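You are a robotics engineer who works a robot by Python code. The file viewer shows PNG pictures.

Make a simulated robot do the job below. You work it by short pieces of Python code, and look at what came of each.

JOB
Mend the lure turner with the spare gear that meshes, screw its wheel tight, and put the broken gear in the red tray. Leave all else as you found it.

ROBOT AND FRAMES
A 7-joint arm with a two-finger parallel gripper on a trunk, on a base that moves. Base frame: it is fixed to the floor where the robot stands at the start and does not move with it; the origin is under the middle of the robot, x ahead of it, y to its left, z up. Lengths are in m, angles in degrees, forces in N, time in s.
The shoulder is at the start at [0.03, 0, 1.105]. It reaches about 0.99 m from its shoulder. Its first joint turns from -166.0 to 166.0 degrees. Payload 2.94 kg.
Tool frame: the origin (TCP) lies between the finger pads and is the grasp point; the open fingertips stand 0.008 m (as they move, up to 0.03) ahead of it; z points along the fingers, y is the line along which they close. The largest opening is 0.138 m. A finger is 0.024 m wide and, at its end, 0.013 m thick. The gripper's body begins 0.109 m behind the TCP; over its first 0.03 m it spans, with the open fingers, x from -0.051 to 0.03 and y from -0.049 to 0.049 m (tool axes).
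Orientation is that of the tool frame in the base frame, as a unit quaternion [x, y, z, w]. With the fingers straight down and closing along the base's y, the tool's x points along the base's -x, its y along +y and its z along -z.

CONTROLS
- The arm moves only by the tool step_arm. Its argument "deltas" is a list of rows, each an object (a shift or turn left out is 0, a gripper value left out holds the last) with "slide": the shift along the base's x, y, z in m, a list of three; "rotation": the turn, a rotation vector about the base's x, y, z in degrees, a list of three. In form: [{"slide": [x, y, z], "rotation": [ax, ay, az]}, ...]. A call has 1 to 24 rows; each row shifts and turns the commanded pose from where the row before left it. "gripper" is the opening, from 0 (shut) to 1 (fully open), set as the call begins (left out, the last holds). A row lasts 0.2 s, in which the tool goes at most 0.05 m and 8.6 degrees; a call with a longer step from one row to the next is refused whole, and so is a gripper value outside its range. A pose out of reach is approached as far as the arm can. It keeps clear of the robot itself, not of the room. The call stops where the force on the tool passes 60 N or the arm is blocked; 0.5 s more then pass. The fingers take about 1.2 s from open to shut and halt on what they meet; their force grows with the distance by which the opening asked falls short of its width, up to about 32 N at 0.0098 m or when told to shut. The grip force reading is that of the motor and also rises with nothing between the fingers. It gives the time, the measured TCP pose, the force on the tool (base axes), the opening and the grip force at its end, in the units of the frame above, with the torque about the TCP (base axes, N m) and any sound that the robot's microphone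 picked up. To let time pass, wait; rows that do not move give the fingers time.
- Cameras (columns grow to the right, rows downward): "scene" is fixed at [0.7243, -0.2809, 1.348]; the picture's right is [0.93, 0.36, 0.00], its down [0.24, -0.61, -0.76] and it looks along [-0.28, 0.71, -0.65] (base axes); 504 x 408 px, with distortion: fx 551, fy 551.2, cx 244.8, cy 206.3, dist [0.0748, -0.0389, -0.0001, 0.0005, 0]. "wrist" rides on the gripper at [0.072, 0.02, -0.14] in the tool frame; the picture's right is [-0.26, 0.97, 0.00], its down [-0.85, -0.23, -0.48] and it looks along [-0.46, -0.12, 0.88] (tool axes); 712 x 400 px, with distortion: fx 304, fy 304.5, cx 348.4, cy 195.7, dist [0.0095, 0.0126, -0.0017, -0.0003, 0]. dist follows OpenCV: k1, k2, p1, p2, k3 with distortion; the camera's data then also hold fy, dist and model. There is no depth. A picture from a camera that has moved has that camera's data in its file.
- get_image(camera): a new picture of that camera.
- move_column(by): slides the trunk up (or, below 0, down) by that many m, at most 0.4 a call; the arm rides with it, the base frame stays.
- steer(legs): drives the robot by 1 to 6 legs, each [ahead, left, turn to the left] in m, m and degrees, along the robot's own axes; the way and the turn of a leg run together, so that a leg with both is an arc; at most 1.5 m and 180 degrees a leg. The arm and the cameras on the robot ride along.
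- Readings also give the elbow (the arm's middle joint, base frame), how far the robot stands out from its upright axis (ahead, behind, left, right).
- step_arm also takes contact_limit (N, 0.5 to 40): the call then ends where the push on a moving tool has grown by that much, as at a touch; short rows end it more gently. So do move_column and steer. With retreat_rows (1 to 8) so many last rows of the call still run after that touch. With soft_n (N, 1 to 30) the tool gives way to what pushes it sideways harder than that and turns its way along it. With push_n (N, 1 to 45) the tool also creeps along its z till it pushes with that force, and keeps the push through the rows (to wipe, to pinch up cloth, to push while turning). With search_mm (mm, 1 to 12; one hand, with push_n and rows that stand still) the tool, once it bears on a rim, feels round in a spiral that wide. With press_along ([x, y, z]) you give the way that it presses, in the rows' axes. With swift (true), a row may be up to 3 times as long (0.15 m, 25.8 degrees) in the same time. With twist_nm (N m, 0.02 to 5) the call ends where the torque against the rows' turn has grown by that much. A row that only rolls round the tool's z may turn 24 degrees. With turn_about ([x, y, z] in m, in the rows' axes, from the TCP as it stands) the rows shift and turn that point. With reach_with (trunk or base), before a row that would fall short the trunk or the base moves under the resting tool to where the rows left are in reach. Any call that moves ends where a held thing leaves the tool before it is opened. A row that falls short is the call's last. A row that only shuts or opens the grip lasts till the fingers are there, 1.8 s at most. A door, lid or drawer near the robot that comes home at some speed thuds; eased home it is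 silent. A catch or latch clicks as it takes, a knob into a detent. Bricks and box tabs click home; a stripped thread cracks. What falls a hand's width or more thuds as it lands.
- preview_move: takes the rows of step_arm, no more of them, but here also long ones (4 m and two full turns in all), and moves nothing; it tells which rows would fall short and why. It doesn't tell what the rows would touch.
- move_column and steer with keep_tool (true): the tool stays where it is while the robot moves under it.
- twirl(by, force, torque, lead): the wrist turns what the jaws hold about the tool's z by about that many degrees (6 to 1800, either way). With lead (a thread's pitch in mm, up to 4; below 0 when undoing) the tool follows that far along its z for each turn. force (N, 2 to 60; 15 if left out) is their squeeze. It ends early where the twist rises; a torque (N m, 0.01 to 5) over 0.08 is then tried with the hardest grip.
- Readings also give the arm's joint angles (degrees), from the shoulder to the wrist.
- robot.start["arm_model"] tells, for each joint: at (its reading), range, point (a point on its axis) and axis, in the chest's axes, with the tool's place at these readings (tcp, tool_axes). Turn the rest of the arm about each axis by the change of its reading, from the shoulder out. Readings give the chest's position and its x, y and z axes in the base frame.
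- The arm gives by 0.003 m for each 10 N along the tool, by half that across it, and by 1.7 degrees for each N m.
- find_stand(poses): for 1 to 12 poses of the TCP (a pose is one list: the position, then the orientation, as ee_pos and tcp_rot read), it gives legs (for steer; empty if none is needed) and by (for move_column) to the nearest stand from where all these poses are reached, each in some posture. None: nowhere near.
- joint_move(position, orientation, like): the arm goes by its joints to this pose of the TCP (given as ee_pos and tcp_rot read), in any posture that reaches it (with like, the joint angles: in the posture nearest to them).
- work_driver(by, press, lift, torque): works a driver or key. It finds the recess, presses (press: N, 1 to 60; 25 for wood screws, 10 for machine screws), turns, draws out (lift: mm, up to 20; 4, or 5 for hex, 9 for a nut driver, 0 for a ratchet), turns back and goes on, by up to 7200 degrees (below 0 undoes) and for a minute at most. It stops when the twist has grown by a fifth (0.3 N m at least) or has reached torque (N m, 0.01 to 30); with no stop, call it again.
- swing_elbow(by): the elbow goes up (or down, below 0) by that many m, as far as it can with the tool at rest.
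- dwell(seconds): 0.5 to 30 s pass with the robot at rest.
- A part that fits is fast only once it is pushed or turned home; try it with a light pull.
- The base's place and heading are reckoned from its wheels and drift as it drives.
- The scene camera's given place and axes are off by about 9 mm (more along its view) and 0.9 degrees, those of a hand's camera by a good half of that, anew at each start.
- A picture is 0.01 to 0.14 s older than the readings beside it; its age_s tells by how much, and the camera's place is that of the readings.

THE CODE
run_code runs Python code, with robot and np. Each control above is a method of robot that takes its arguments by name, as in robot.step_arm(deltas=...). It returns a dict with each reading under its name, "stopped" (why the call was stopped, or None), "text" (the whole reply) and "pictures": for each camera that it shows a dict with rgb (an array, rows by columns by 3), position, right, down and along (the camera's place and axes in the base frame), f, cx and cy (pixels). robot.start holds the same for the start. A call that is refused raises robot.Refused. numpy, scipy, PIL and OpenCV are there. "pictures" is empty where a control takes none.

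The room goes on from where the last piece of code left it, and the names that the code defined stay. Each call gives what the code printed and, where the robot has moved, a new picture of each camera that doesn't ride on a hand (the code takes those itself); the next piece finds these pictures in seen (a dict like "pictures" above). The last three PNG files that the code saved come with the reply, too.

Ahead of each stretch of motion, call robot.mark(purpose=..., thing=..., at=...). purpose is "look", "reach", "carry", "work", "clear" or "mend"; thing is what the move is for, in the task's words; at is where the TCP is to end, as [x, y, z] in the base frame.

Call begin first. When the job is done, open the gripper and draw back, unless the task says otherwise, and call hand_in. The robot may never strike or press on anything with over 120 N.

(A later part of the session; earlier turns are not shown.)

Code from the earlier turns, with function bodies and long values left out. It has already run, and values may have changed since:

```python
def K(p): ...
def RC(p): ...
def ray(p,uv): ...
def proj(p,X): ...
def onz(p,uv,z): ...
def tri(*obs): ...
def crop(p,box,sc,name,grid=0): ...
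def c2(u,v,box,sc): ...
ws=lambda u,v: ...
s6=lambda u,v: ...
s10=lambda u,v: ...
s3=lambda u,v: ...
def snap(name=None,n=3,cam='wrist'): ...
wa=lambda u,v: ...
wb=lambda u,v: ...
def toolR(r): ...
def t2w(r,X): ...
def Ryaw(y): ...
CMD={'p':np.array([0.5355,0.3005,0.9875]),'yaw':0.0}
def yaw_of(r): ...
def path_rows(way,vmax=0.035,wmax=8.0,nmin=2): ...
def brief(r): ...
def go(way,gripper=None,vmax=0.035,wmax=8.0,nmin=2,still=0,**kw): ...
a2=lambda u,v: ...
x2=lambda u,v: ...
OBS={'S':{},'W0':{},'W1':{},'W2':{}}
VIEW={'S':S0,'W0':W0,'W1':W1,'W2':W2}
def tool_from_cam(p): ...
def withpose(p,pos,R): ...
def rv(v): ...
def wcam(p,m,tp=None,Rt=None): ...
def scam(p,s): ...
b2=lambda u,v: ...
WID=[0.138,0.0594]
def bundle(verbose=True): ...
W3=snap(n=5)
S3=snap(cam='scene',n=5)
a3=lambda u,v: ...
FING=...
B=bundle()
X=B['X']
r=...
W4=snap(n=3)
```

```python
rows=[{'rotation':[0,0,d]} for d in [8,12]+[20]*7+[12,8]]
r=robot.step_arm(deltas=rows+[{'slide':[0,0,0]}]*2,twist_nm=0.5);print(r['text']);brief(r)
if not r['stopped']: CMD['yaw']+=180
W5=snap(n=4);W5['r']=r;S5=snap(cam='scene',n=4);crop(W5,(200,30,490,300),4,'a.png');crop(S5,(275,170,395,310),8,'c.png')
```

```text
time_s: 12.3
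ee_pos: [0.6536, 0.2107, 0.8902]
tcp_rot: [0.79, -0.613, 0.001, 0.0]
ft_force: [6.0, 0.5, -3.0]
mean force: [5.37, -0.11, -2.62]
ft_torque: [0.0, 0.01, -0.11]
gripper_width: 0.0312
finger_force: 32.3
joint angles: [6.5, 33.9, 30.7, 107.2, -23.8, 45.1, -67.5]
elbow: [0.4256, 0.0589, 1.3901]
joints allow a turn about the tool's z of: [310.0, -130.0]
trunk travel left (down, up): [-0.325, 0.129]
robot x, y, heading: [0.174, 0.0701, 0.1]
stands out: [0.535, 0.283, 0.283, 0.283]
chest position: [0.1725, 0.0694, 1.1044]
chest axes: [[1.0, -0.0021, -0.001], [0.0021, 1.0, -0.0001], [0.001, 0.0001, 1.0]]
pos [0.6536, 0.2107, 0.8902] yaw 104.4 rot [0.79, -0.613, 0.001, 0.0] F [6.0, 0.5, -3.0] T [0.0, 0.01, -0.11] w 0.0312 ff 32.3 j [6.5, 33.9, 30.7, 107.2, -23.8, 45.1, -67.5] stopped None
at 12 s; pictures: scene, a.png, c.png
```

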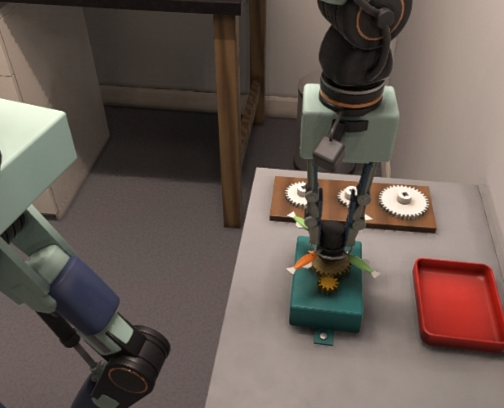

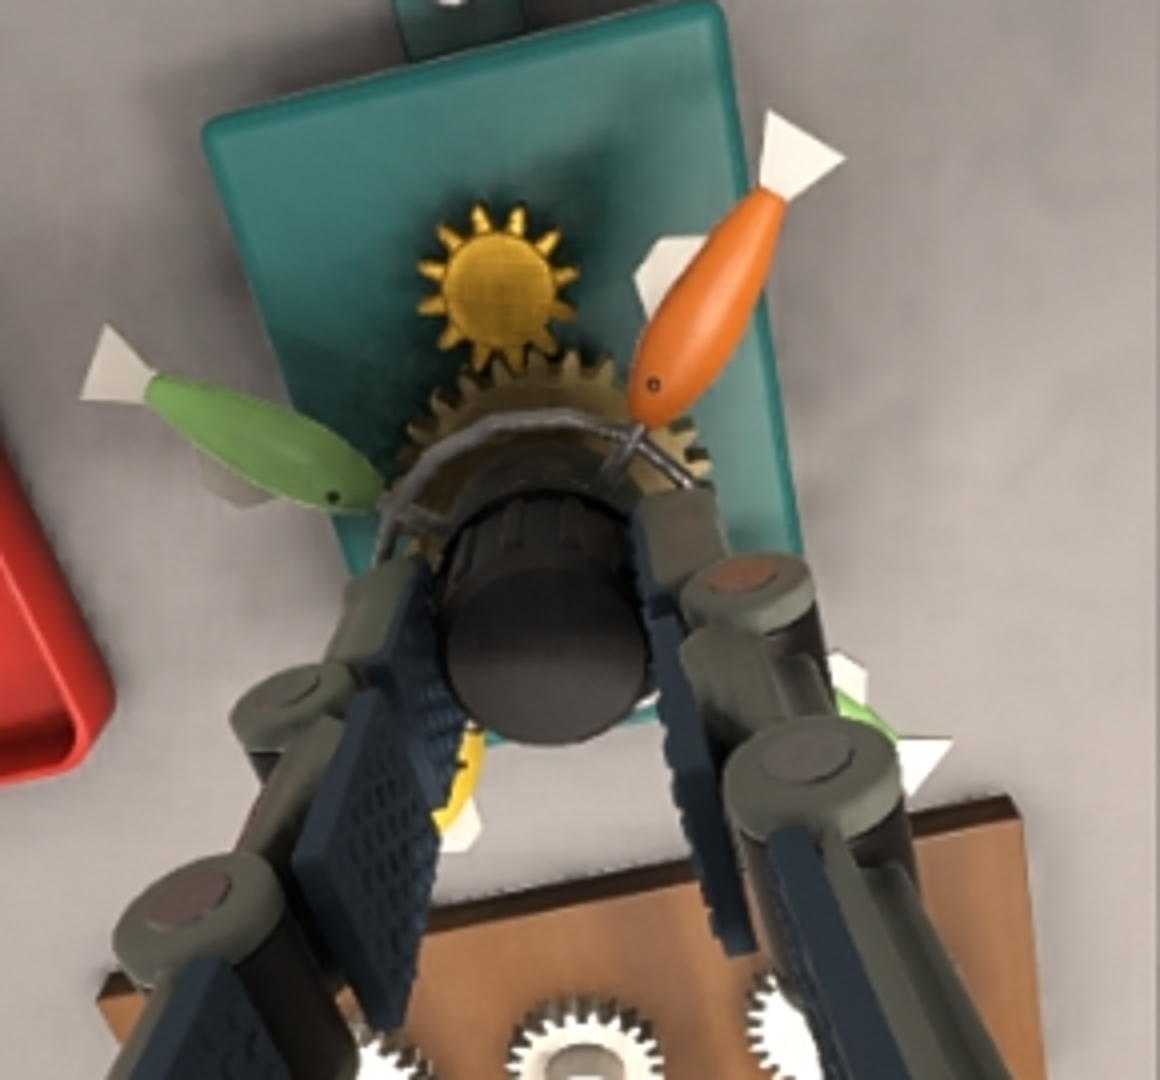

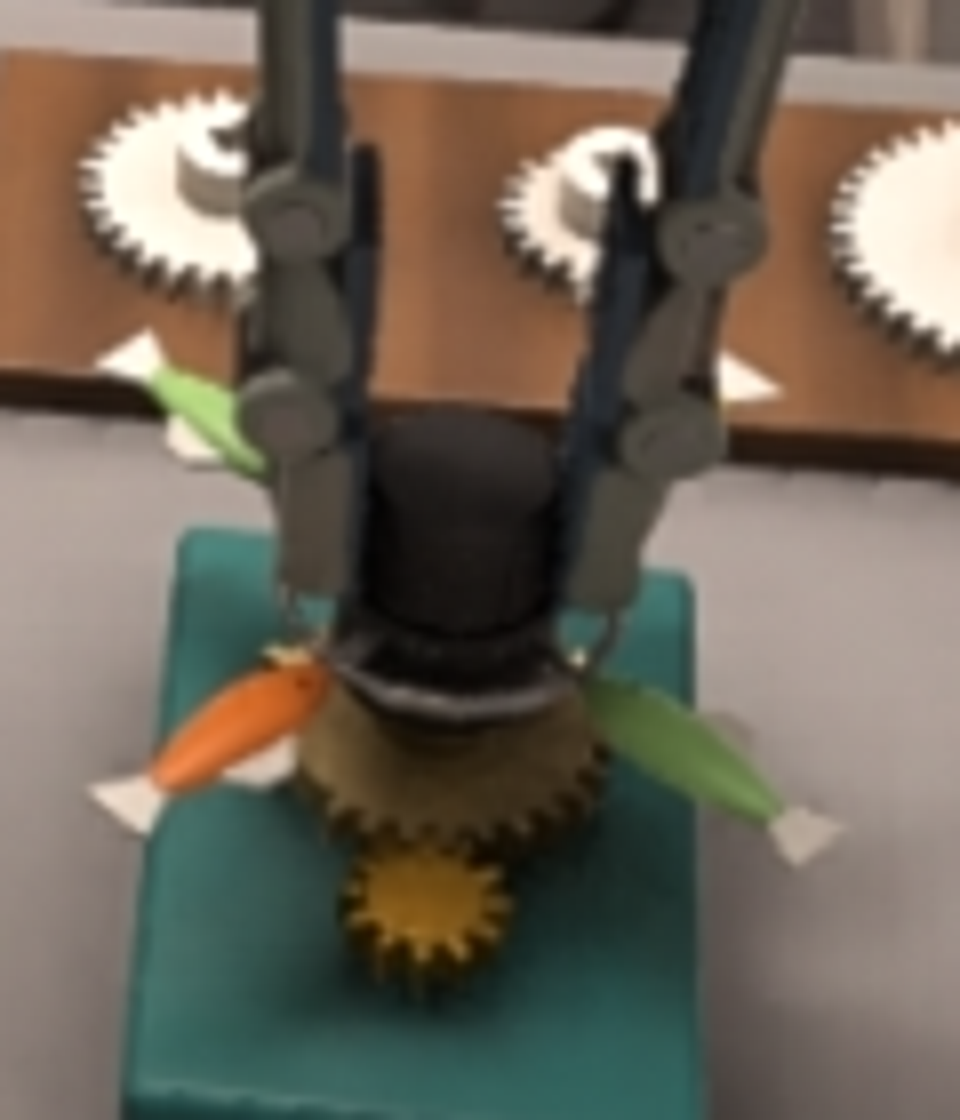

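```python
r=robot.twirl(by=-540,lead=-1.0,force=20,torque=0.4);print(r['text']);brief(r)
W6=snap(n=4);W6['r']=r;S6=snap(cam='scene',n=4);crop(W6,(200,30,490,300),4,'a.png');crop(S6,(275,170,395,310),8,'c.png')
```

```text
time_s: 57.6
ee_pos: [0.6535, 0.2126, 0.8913]
tcp_rot: [0.792, -0.611, 0.004, 0.003]
ft_force: [0.0, -0.8, 0.1]
mean force: [-0.13, 0.04, 0.04]
ft_torque: [0.0, -0.01, -0.01]
gripper_width: 0.0472
finger_force: 0.1
joint angles: [3.6, 33.3, 27.4, 106.8, -21.7, 45.2, -69.3]
elbow: [0.4274, 0.0709, 1.3879]
trunk travel left (down, up): [-0.325, 0.129]
robot x, y, heading: [0.174, 0.0701, 0.1]
stands out: [0.535, 0.283, 0.283, 0.283]
chest position: [0.1708, 0.0696, 1.1051]
chest axes: [[1.0, -0.0021, 0.0], [0.0021, 1.0, 0.0], [0.0, 0.0, 1.0]]
fingers rolled: -540.0
strokes: 5
pos [0.6535, 0.2126, 0.8913] yaw 104.7 rot [0.792, -0.611, 0.004, 0.003] F [0.0, -0.8, 0.1] T [0.0, -0.01, -0.01] w 0.0472 ff 0.1 j [3.6, 33.3, 27.4, 106.8, -21.7, 45.2, -69.3] stopped None
at 58 s; pictures: scene, a.png, c.png
```

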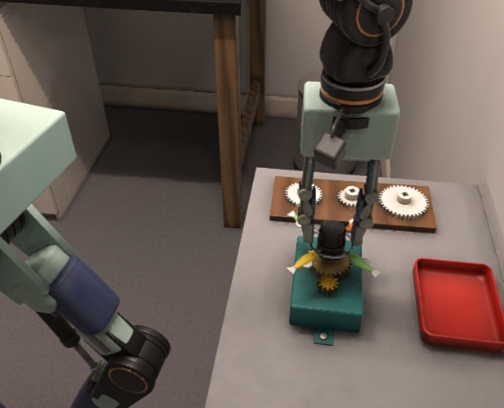

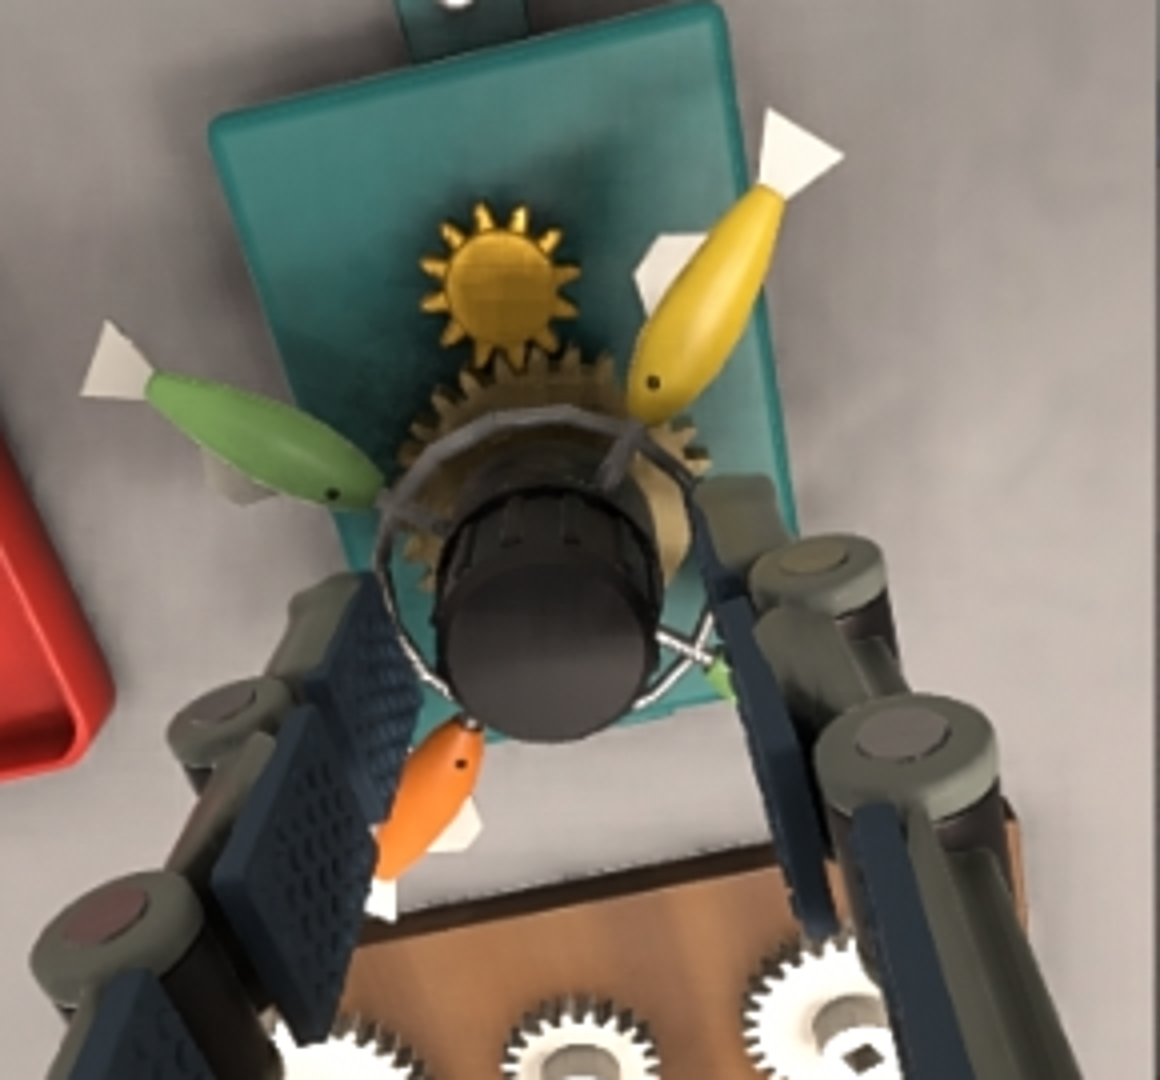

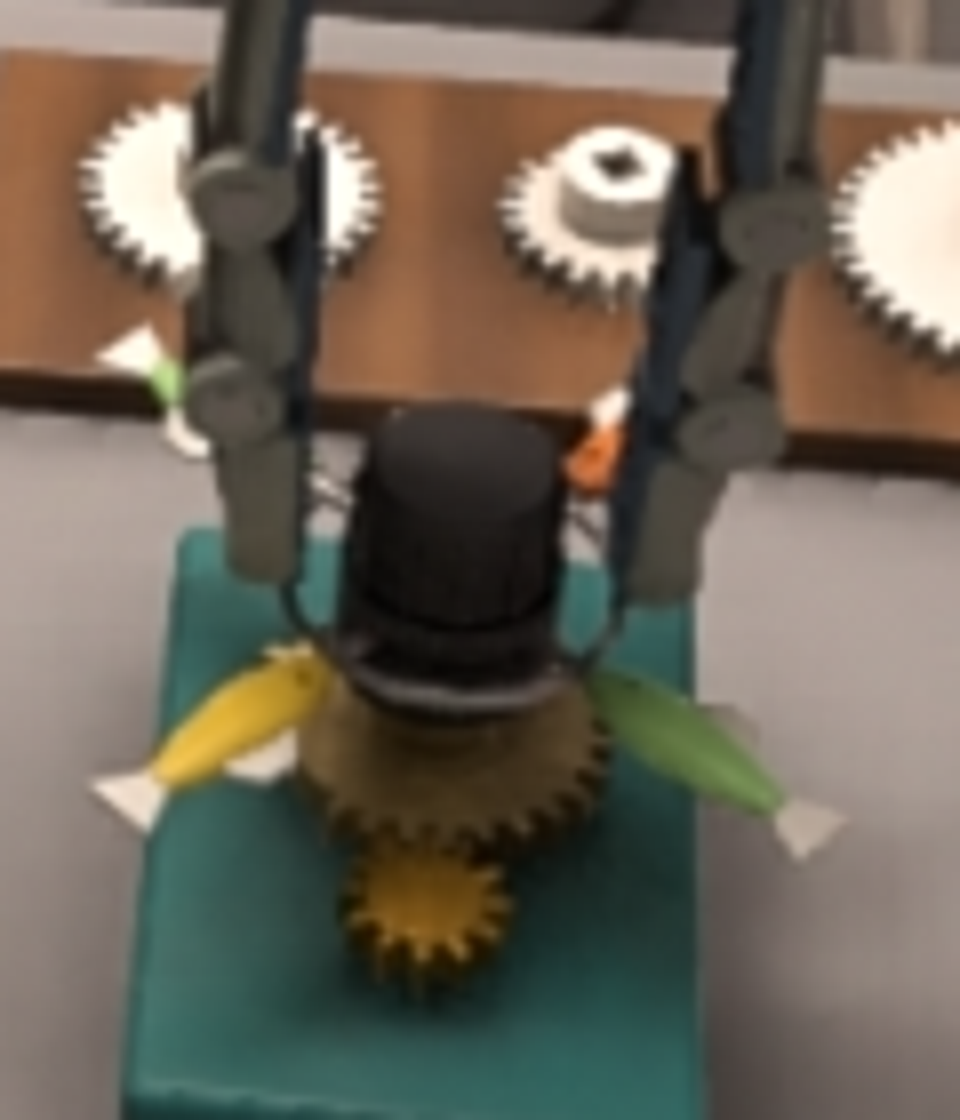

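```python
import time;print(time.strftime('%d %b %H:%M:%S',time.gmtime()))
r=robot.twirl(by=-1800,lead=-1.0,force=20,torque=0.4);print(r['text']);brief(r)
W7=snap(n=4);W7['r']=r;S7=snap(cam='scene',n=4);crop(W7,(200,30,490,300),4,'a.png');crop(S7,(275,170,395,310),8,'c.png')
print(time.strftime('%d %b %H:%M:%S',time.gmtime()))
```

```text
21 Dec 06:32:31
time_s: 113.6
ee_pos: [0.6546, 0.2125, 0.8994]
tcp_rot: [0.953, 0.304, -0.002, -0.001]
ft_force: [0.1, -0.1, -0.5]
ft_torque: [-0.02, -0.01, -0.01]
gripper_width: 0.0311
finger_force: 31.6
joint angles: [21.4, 41.2, 51.9, 106.6, -40.3, 52.7, -166.0]
elbow: [0.4467, 0.0011, 1.3632]
trunk travel left (down, up): [-0.325, 0.129]
robot x, y, heading: [0.174, 0.0701, 0.1]
stands out: [0.574, 0.283, 0.283, 0.283]
chest position: [0.1708, 0.0696, 1.1051]
chest axes: [[1.0, -0.0021, 0.0], [0.0021, 1.0, 0.0], [0.0, 0.0, 1.0]]
fingers rolled: -830.0
strokes: 6
stopped: it has come off its thread and is still held
pos [0.6546, 0.2125, 0.8994] yaw -144.6 rot [0.953, 0.304, -0.002, -0.001] F [0.1, -0.1, -0.5] T [-0.02, -0.01, -0.01] w 0.0311 ff 31.6 j [21.4, 41.2, 51.9, 106.6, -40.3, 52.7, -166.0] stopped it has come off its thread and is still held
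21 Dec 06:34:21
at 114 s; pictures: scene, a.png, c.png
```

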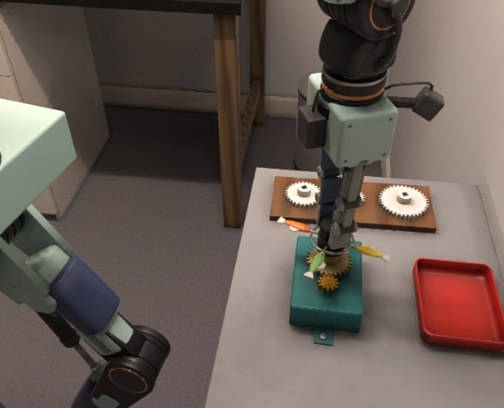

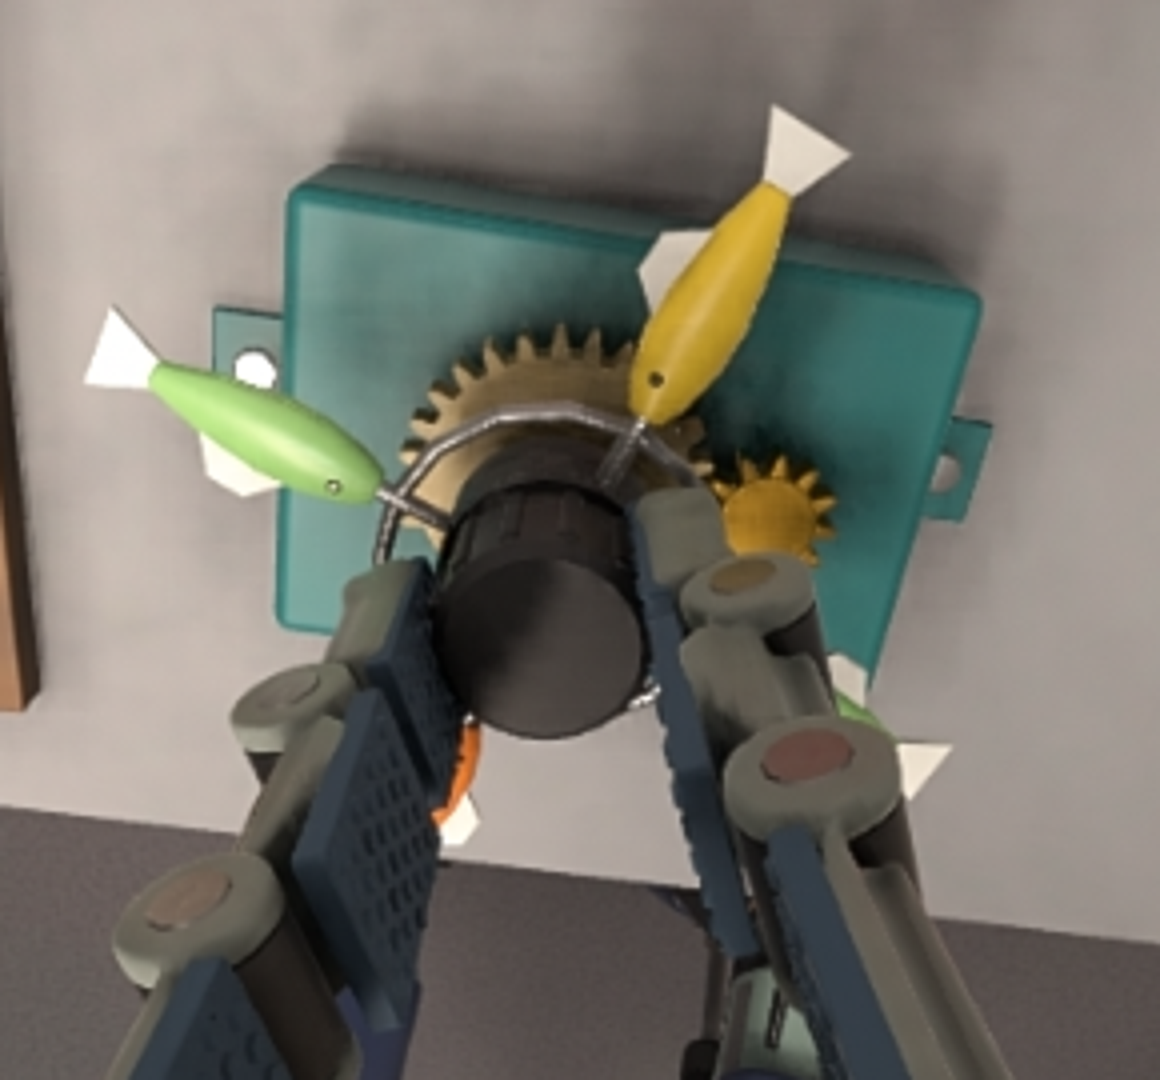

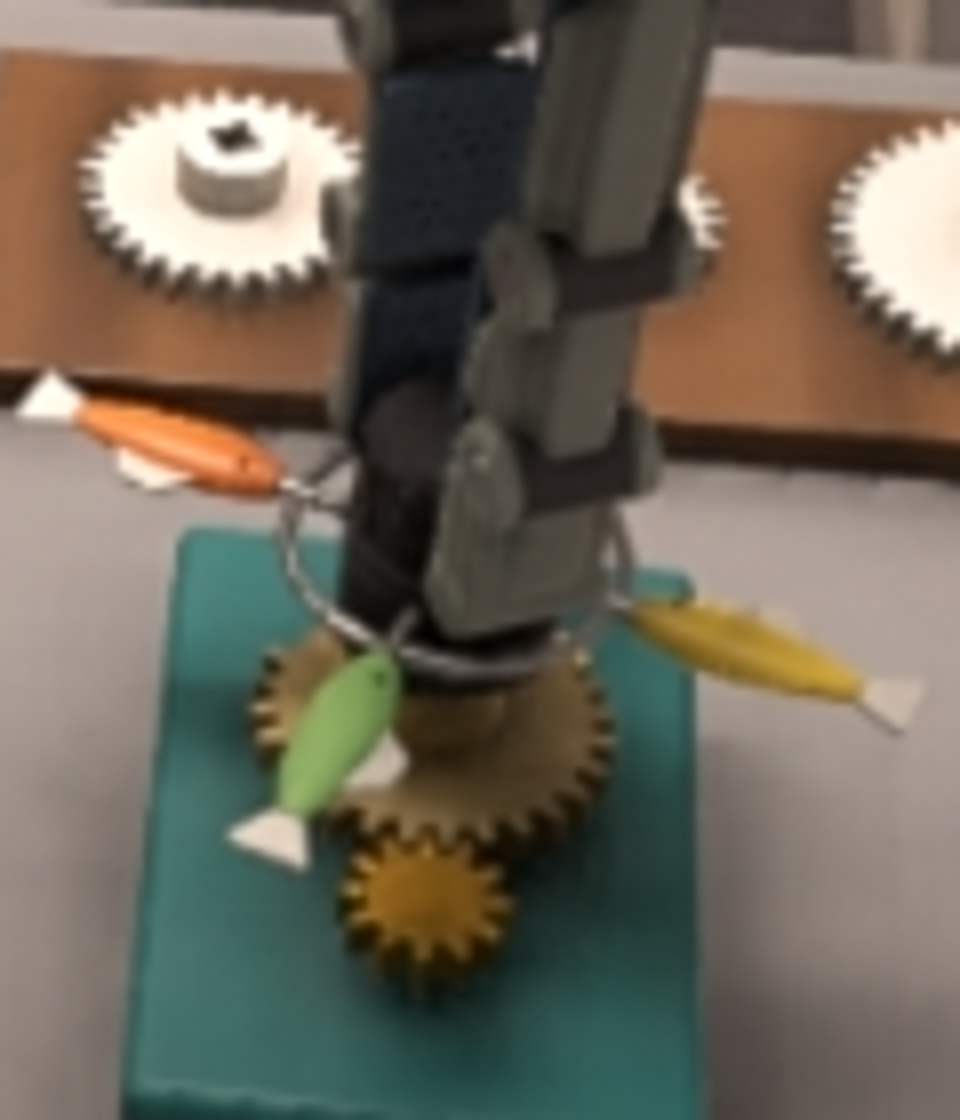

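```python
CMD['p']=np.array([0.6536,0.2122,0.8994]);CMD['yaw']=215.4
robot.mark(purpose='carry',thing='wheel of the lure turner',at=[0.689,0.051,0.83])
r=go([([0.6536,0.2122,0.93],215.4),([0.672,0.13,0.935],158)],vmax=0.016)
W8=snap('w.png',n=4);W8['r']=r;S8=snap(cam='scene',n=4);crop(S8,(265,200,405,360),7,'c.png')
```

```text
pos [0.6725, 0.1293, 0.9355] yaw 158.2 rot [0.982, -0.189, 0.004, -0.002] F [0.7, 0.1, -0.1] T [0.0, -0.02, 0.0] w 0.0311 ff 31.5 j [27.2, 33.3, 45.0, 105.6, -29.2, 52.8, -127.2] stopped None
at 116 s; pictures: scene, w.png, c.png
```

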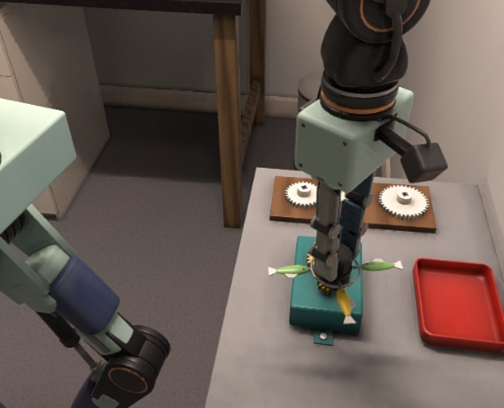

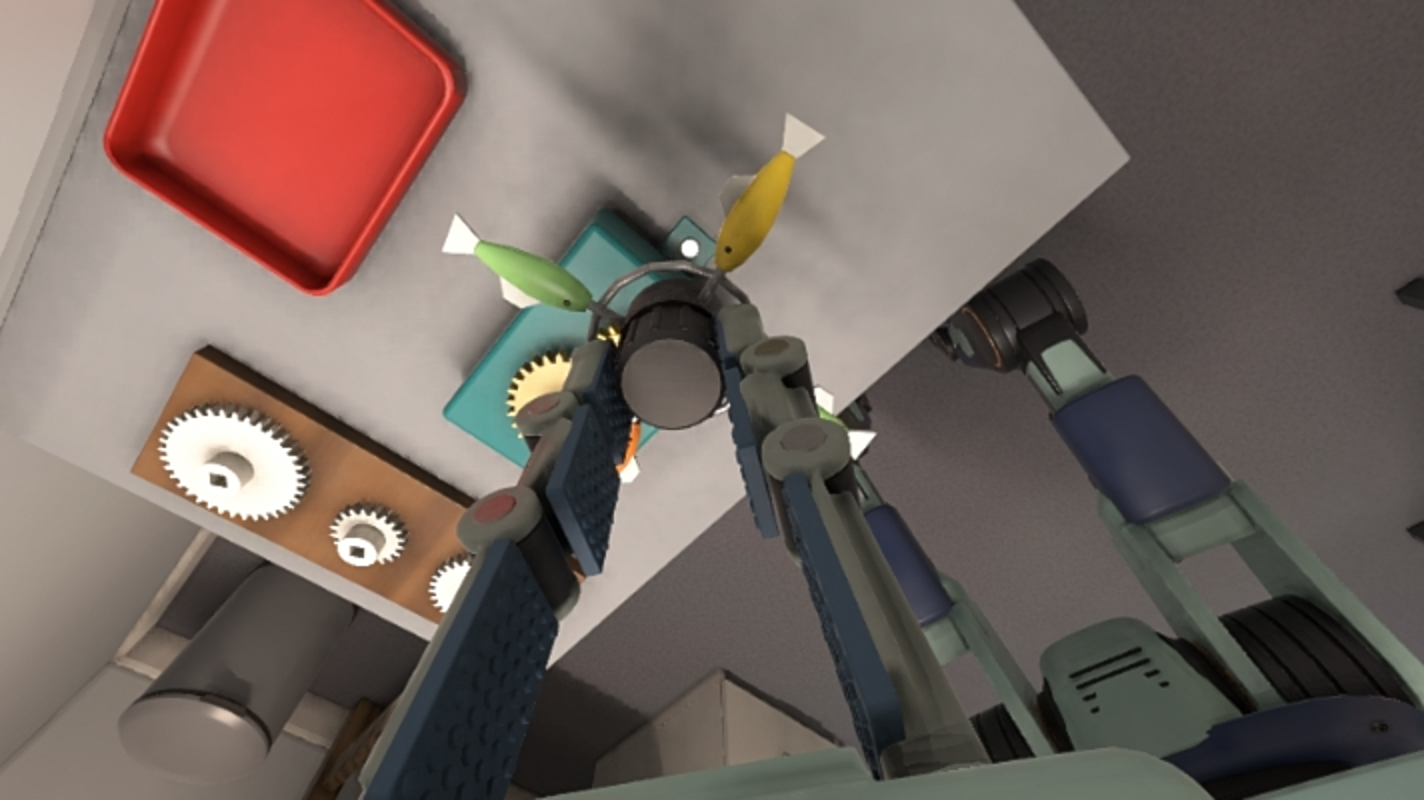

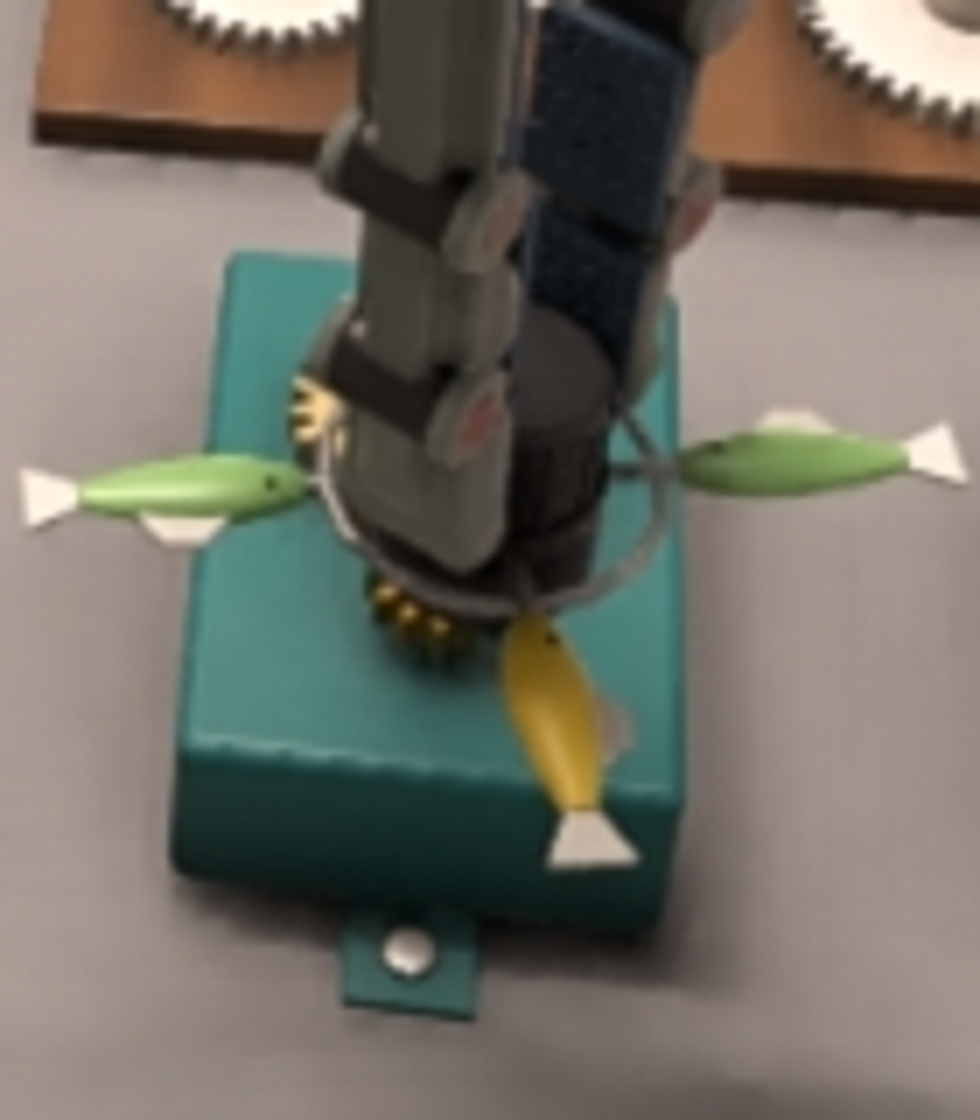

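```python
r=go([([0.685,0.067,0.915],115),([0.6886,0.0506,0.86],102.6)],vmax=0.022)
W9=snap('w.png',n=4);W9['r']=r;S9=snap(cam='scene',n=6);crop(S9,(265,225,405,408),7,'c.png')
```

```text
pos [0.6885, 0.05, 0.8584] yaw 102.9 rot [0.782, -0.623, 0.002, -0.001] F [-0.9, 0.3, -0.8] T [0.01, 0.03, 0.0] w 0.0311 ff 32.0 j [22.5, 38.2, 26.5, 105.2, -24.6, 42.0, -85.3] stopped None
at 118 s; pictures: scene, w.png, c.png
```

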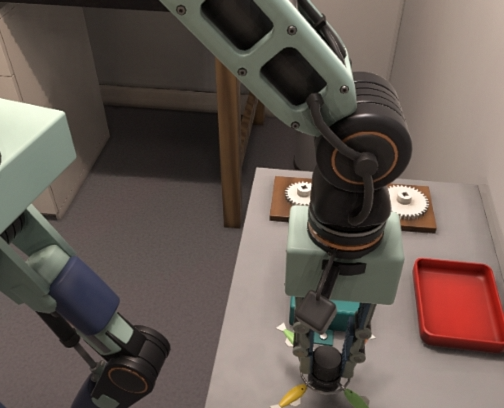

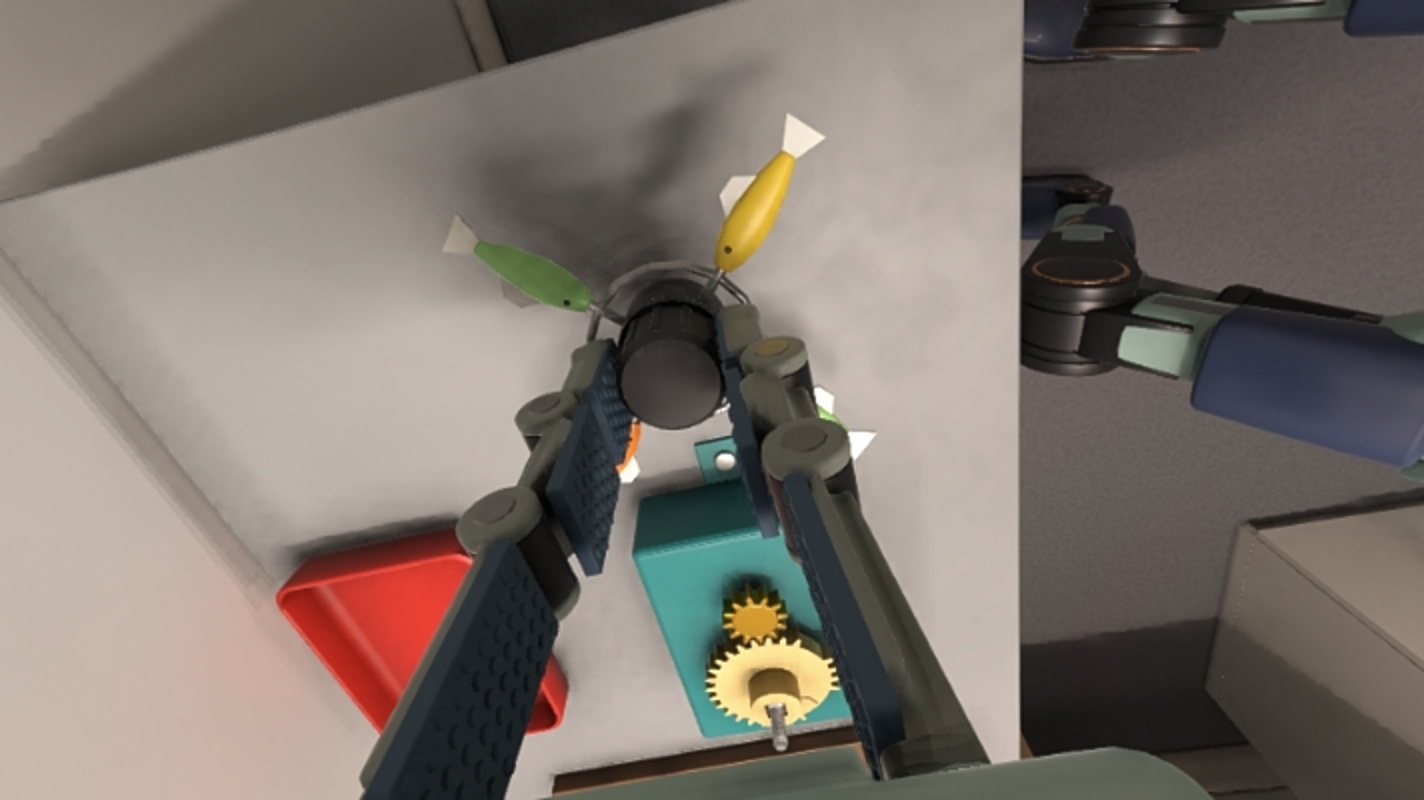

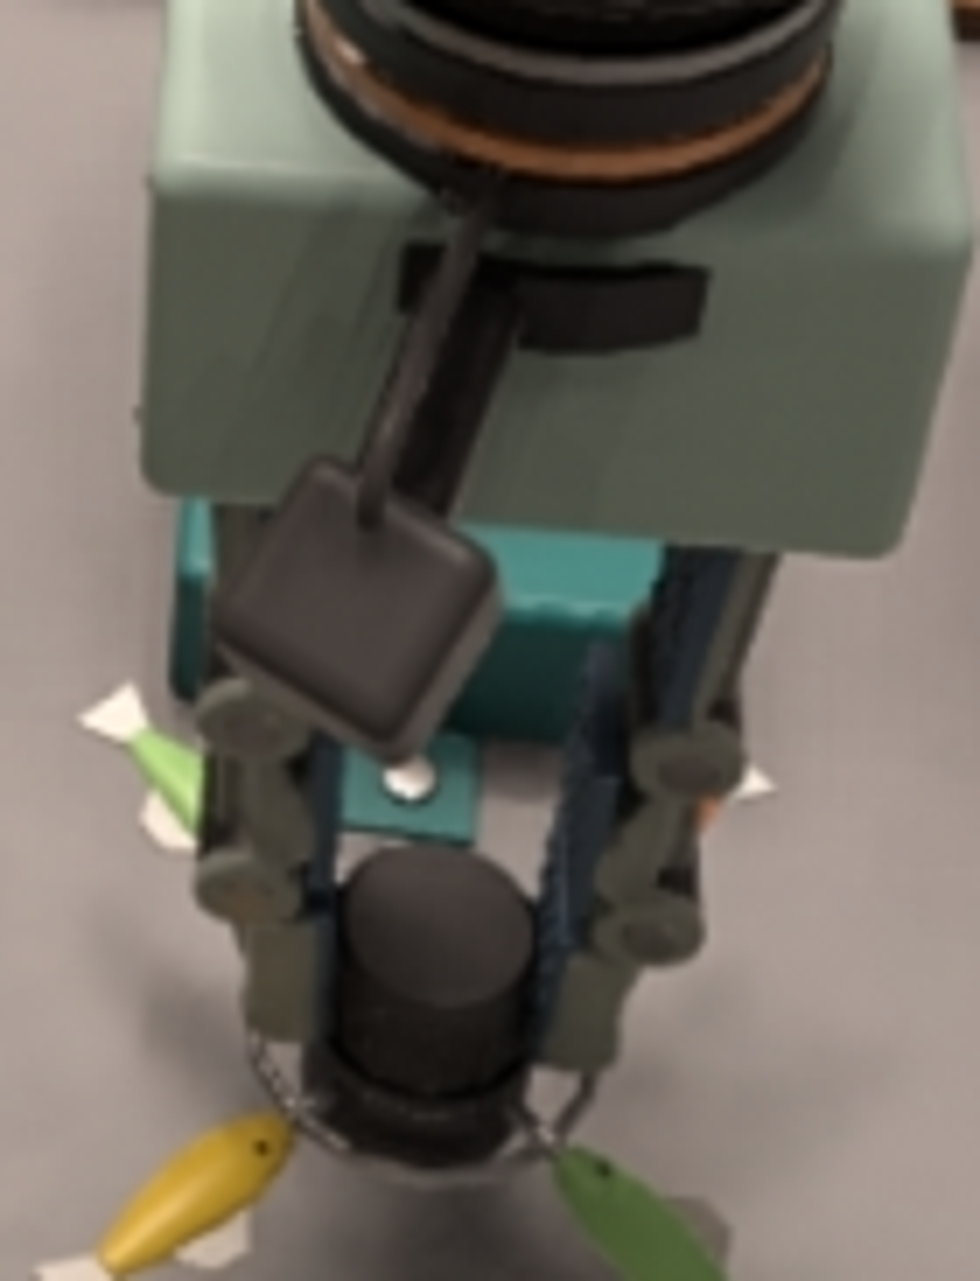

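```python
crop(W9,(330,260,450,390),9,'a.png')
def down(rows,limit,**kw):
    r=robot.step_arm(deltas=[{'slide':[0,0,-d]} for d in rows],contact_limit=limit,**kw)
    if r['stopped']: CMD['p'][2]=r['ee_pos'][2]
    else: CMD['p'][2]-=sum(rows)
    brief(r);return r
r=down([0.005]*5+[0.003]+[0.0015]*12,3.0);print(r['text'])
W10=snap('w.png',n=4);W10['r']=r
```

```text
pos [0.6901, 0.0512, 0.8242] yaw 102.9 rot [0.782, -0.623, 0.002, -0.001] F [0.8, -0.1, -0.1] T [0.0, -0.01, 0.02] w 0.0311 ff 32.4 j [20.8, 42.1, 24.3, 105.1, -26.8, 38.1, -83.6] stopped stopped in row 14: the force on the tool changed by as much as was asked; the commanded pose now lies on the row's line, as far along as the tool got
time_s: 121.6
ee_pos: [0.6901, 0.0512, 0.8242]
tcp_rot: [0.782, -0.623, 0.002, -0.001]
ft_force: [0.8, -0.1, -0.1]
ft_torque: [0.0, -0.01, 0.02]
gripper_width: 0.0311
finger_force: 32.4
joint angles: [20.8, 42.1, 24.3, 105.1, -26.8, 38.1, -83.6]
elbow: [0.4551, -0.0149, 1.3512]
joints allow a turn about the tool's z of: [320.0, -110.0]
trunk travel left (down, up): [-0.325, 0.128]
robot x, y, heading: [0.174, 0.0701, 0.1]
stands out: [0.57, 0.283, 0.283, 0.283]
chest position: [0.1708, 0.0696, 1.1053]
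chest axes: [[1.0, -0.0021, 0.0], [0.0021, 1.0, 0.0], [0.0, 0.0, 1.0]]
stopped in row 14: the force on the tool changed by as much as was asked; the commanded pose now lies on the row's line, as far along as the tool got
at 122 s; pictures: scene, a.png, w.png
```

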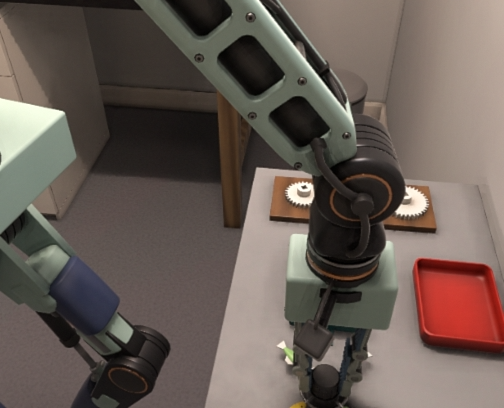

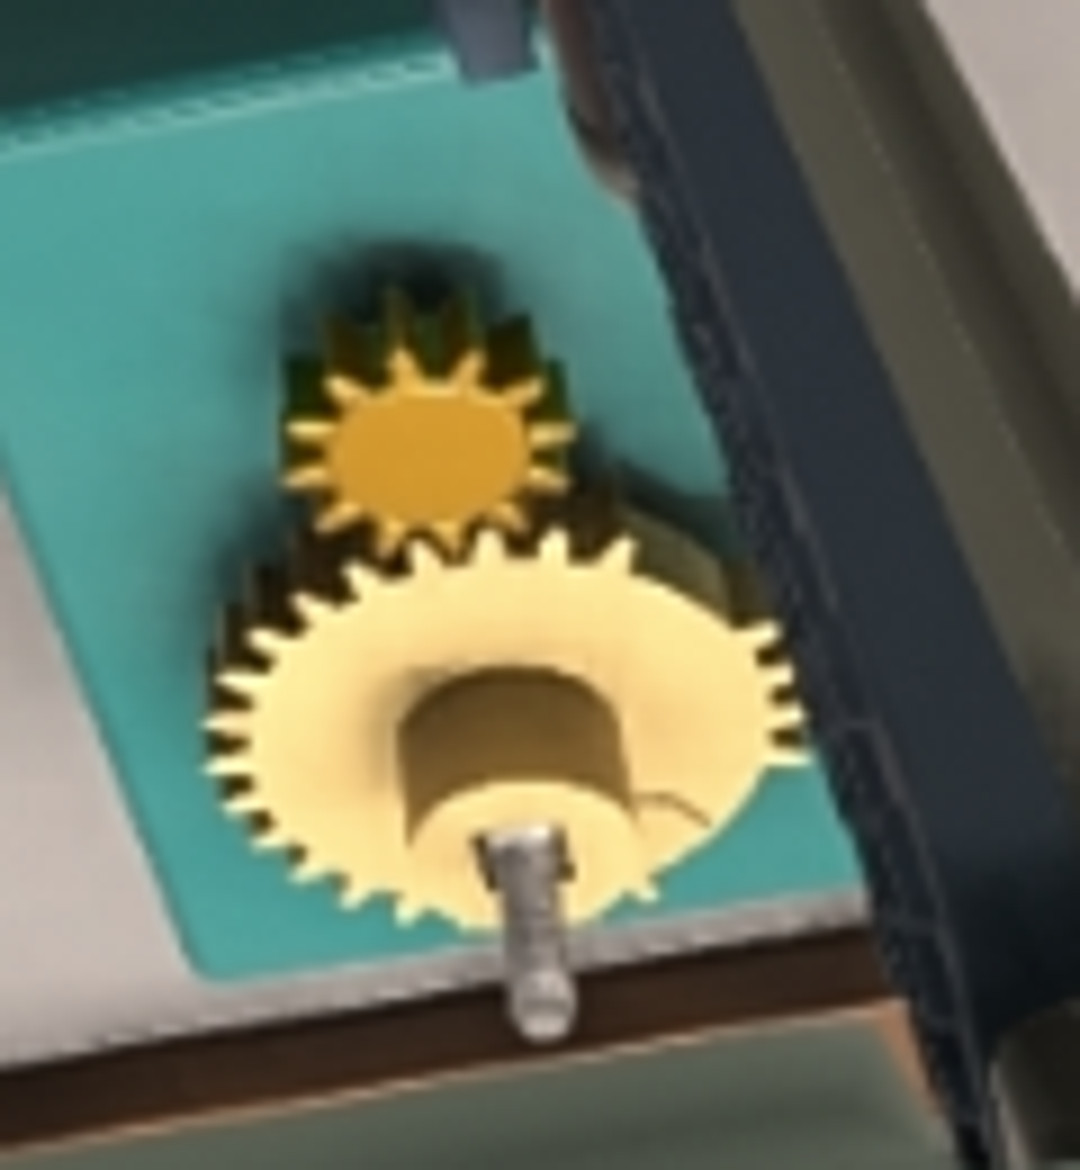

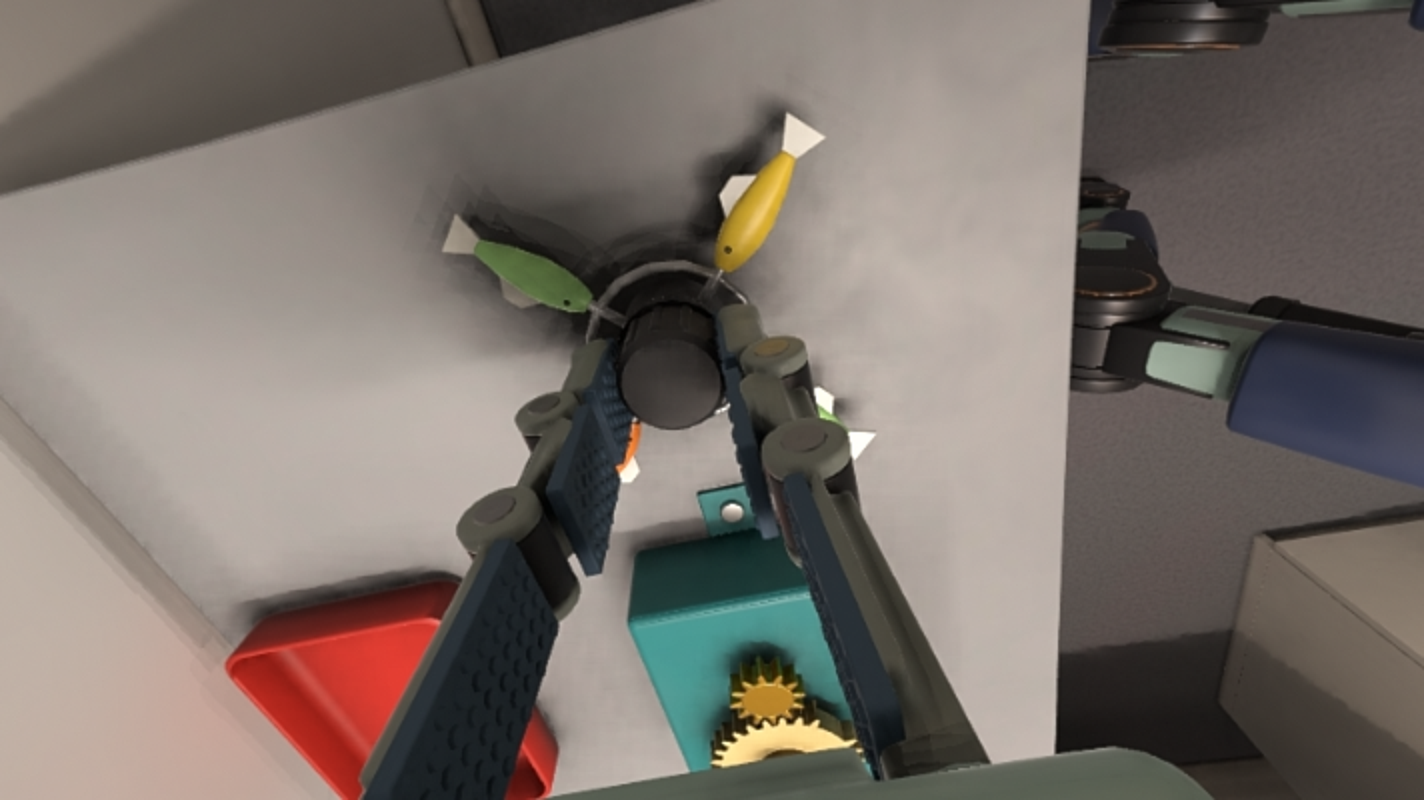

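```python
WHEEL_PLACE=dict(p=CMD['p'].copy(),yaw=CMD['yaw'],r=r)
C9=wcam(W9,B['m']);AX=np.array([0.6526,0.2116])
def z_on_axis(c,uv,xy):
    d=ray(c,uv);t=((xy-c['position'][:2])@d[:2])/(d[:2]@d[:2]);return c['position']+t*d
for nm,uv in [('stud',(543,1005)),('hub',(523,855)),('gear',(508,728))]:
    print(nm,z_on_axis(C9,c2(*uv,(330,260),9),AX))
robot.mark(purpose='clear',thing='wheel of the lure turner',at=[0.6886,0.0506,0.88])
r=robot.step_arm(deltas=[{'slide':[0,0,0]}],gripper=0.35);brief(r)
W11=snap(n=3);W11['r']=r
r=go([([0.6886,0.0506,0.868],102.6)],vmax=0.02)
robot.mark(purpose='reach',thing='broken gear',at=[0.6526,0.2116,0.90])
r=go([([0.678,0.10,0.90],102.6),([0.6526,0.2116,0.905],102.6)],gripper=0.27,vmax=0.03)
W12=snap('w.png',n=6);W12['r']=r;S12=snap(cam='scene',n=6);crop(S12,(275,170,395,310),8,'c.png');crop(W12,(260,60,420,220),8,'a.png')
```

```text
stud [0.6545 0.2118 0.8471]
hub [0.6545 0.2118 0.8328]
gear [0.6544 0.2118 0.8194]
pos [0.69, 0.0512, 0.8242] yaw 102.9 rot [0.782, -0.623, 0.002, -0.001] F [-0.3, -0.2, -0.3] T [-0.02, 0.02, 0.02] w 0.0479 ff 0.1 j [20.8, 42.1, 24.3, 105.1, -26.8, 38.1, -83.6] stopped None
pos [0.6886, 0.0486, 0.8675] yaw 102.9 rot [0.782, -0.623, 0.004, -0.002] F [-0.5, -0.2, 0.4] T [0.04, 0.0, 0.0] w 0.0479 ff 0.1 j [22.9, 37.4, 27.0, 104.9, -24.0, 43.0, -85.8] stopped None
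pos [0.6537, 0.2092, 0.9037] yaw 102.8 rot [0.781, -0.624, 0.005, -0.001] F [0.2, -0.3, 0.3] T [-0.01, -0.01, 0.01] w 0.037 ff 0.1 j [5.9, 32.2, 29.8, 107.0, -22.1, 46.2, -67.3] stopped None
at 125 s; pictures: scene, w.png, c.png, a.png
```

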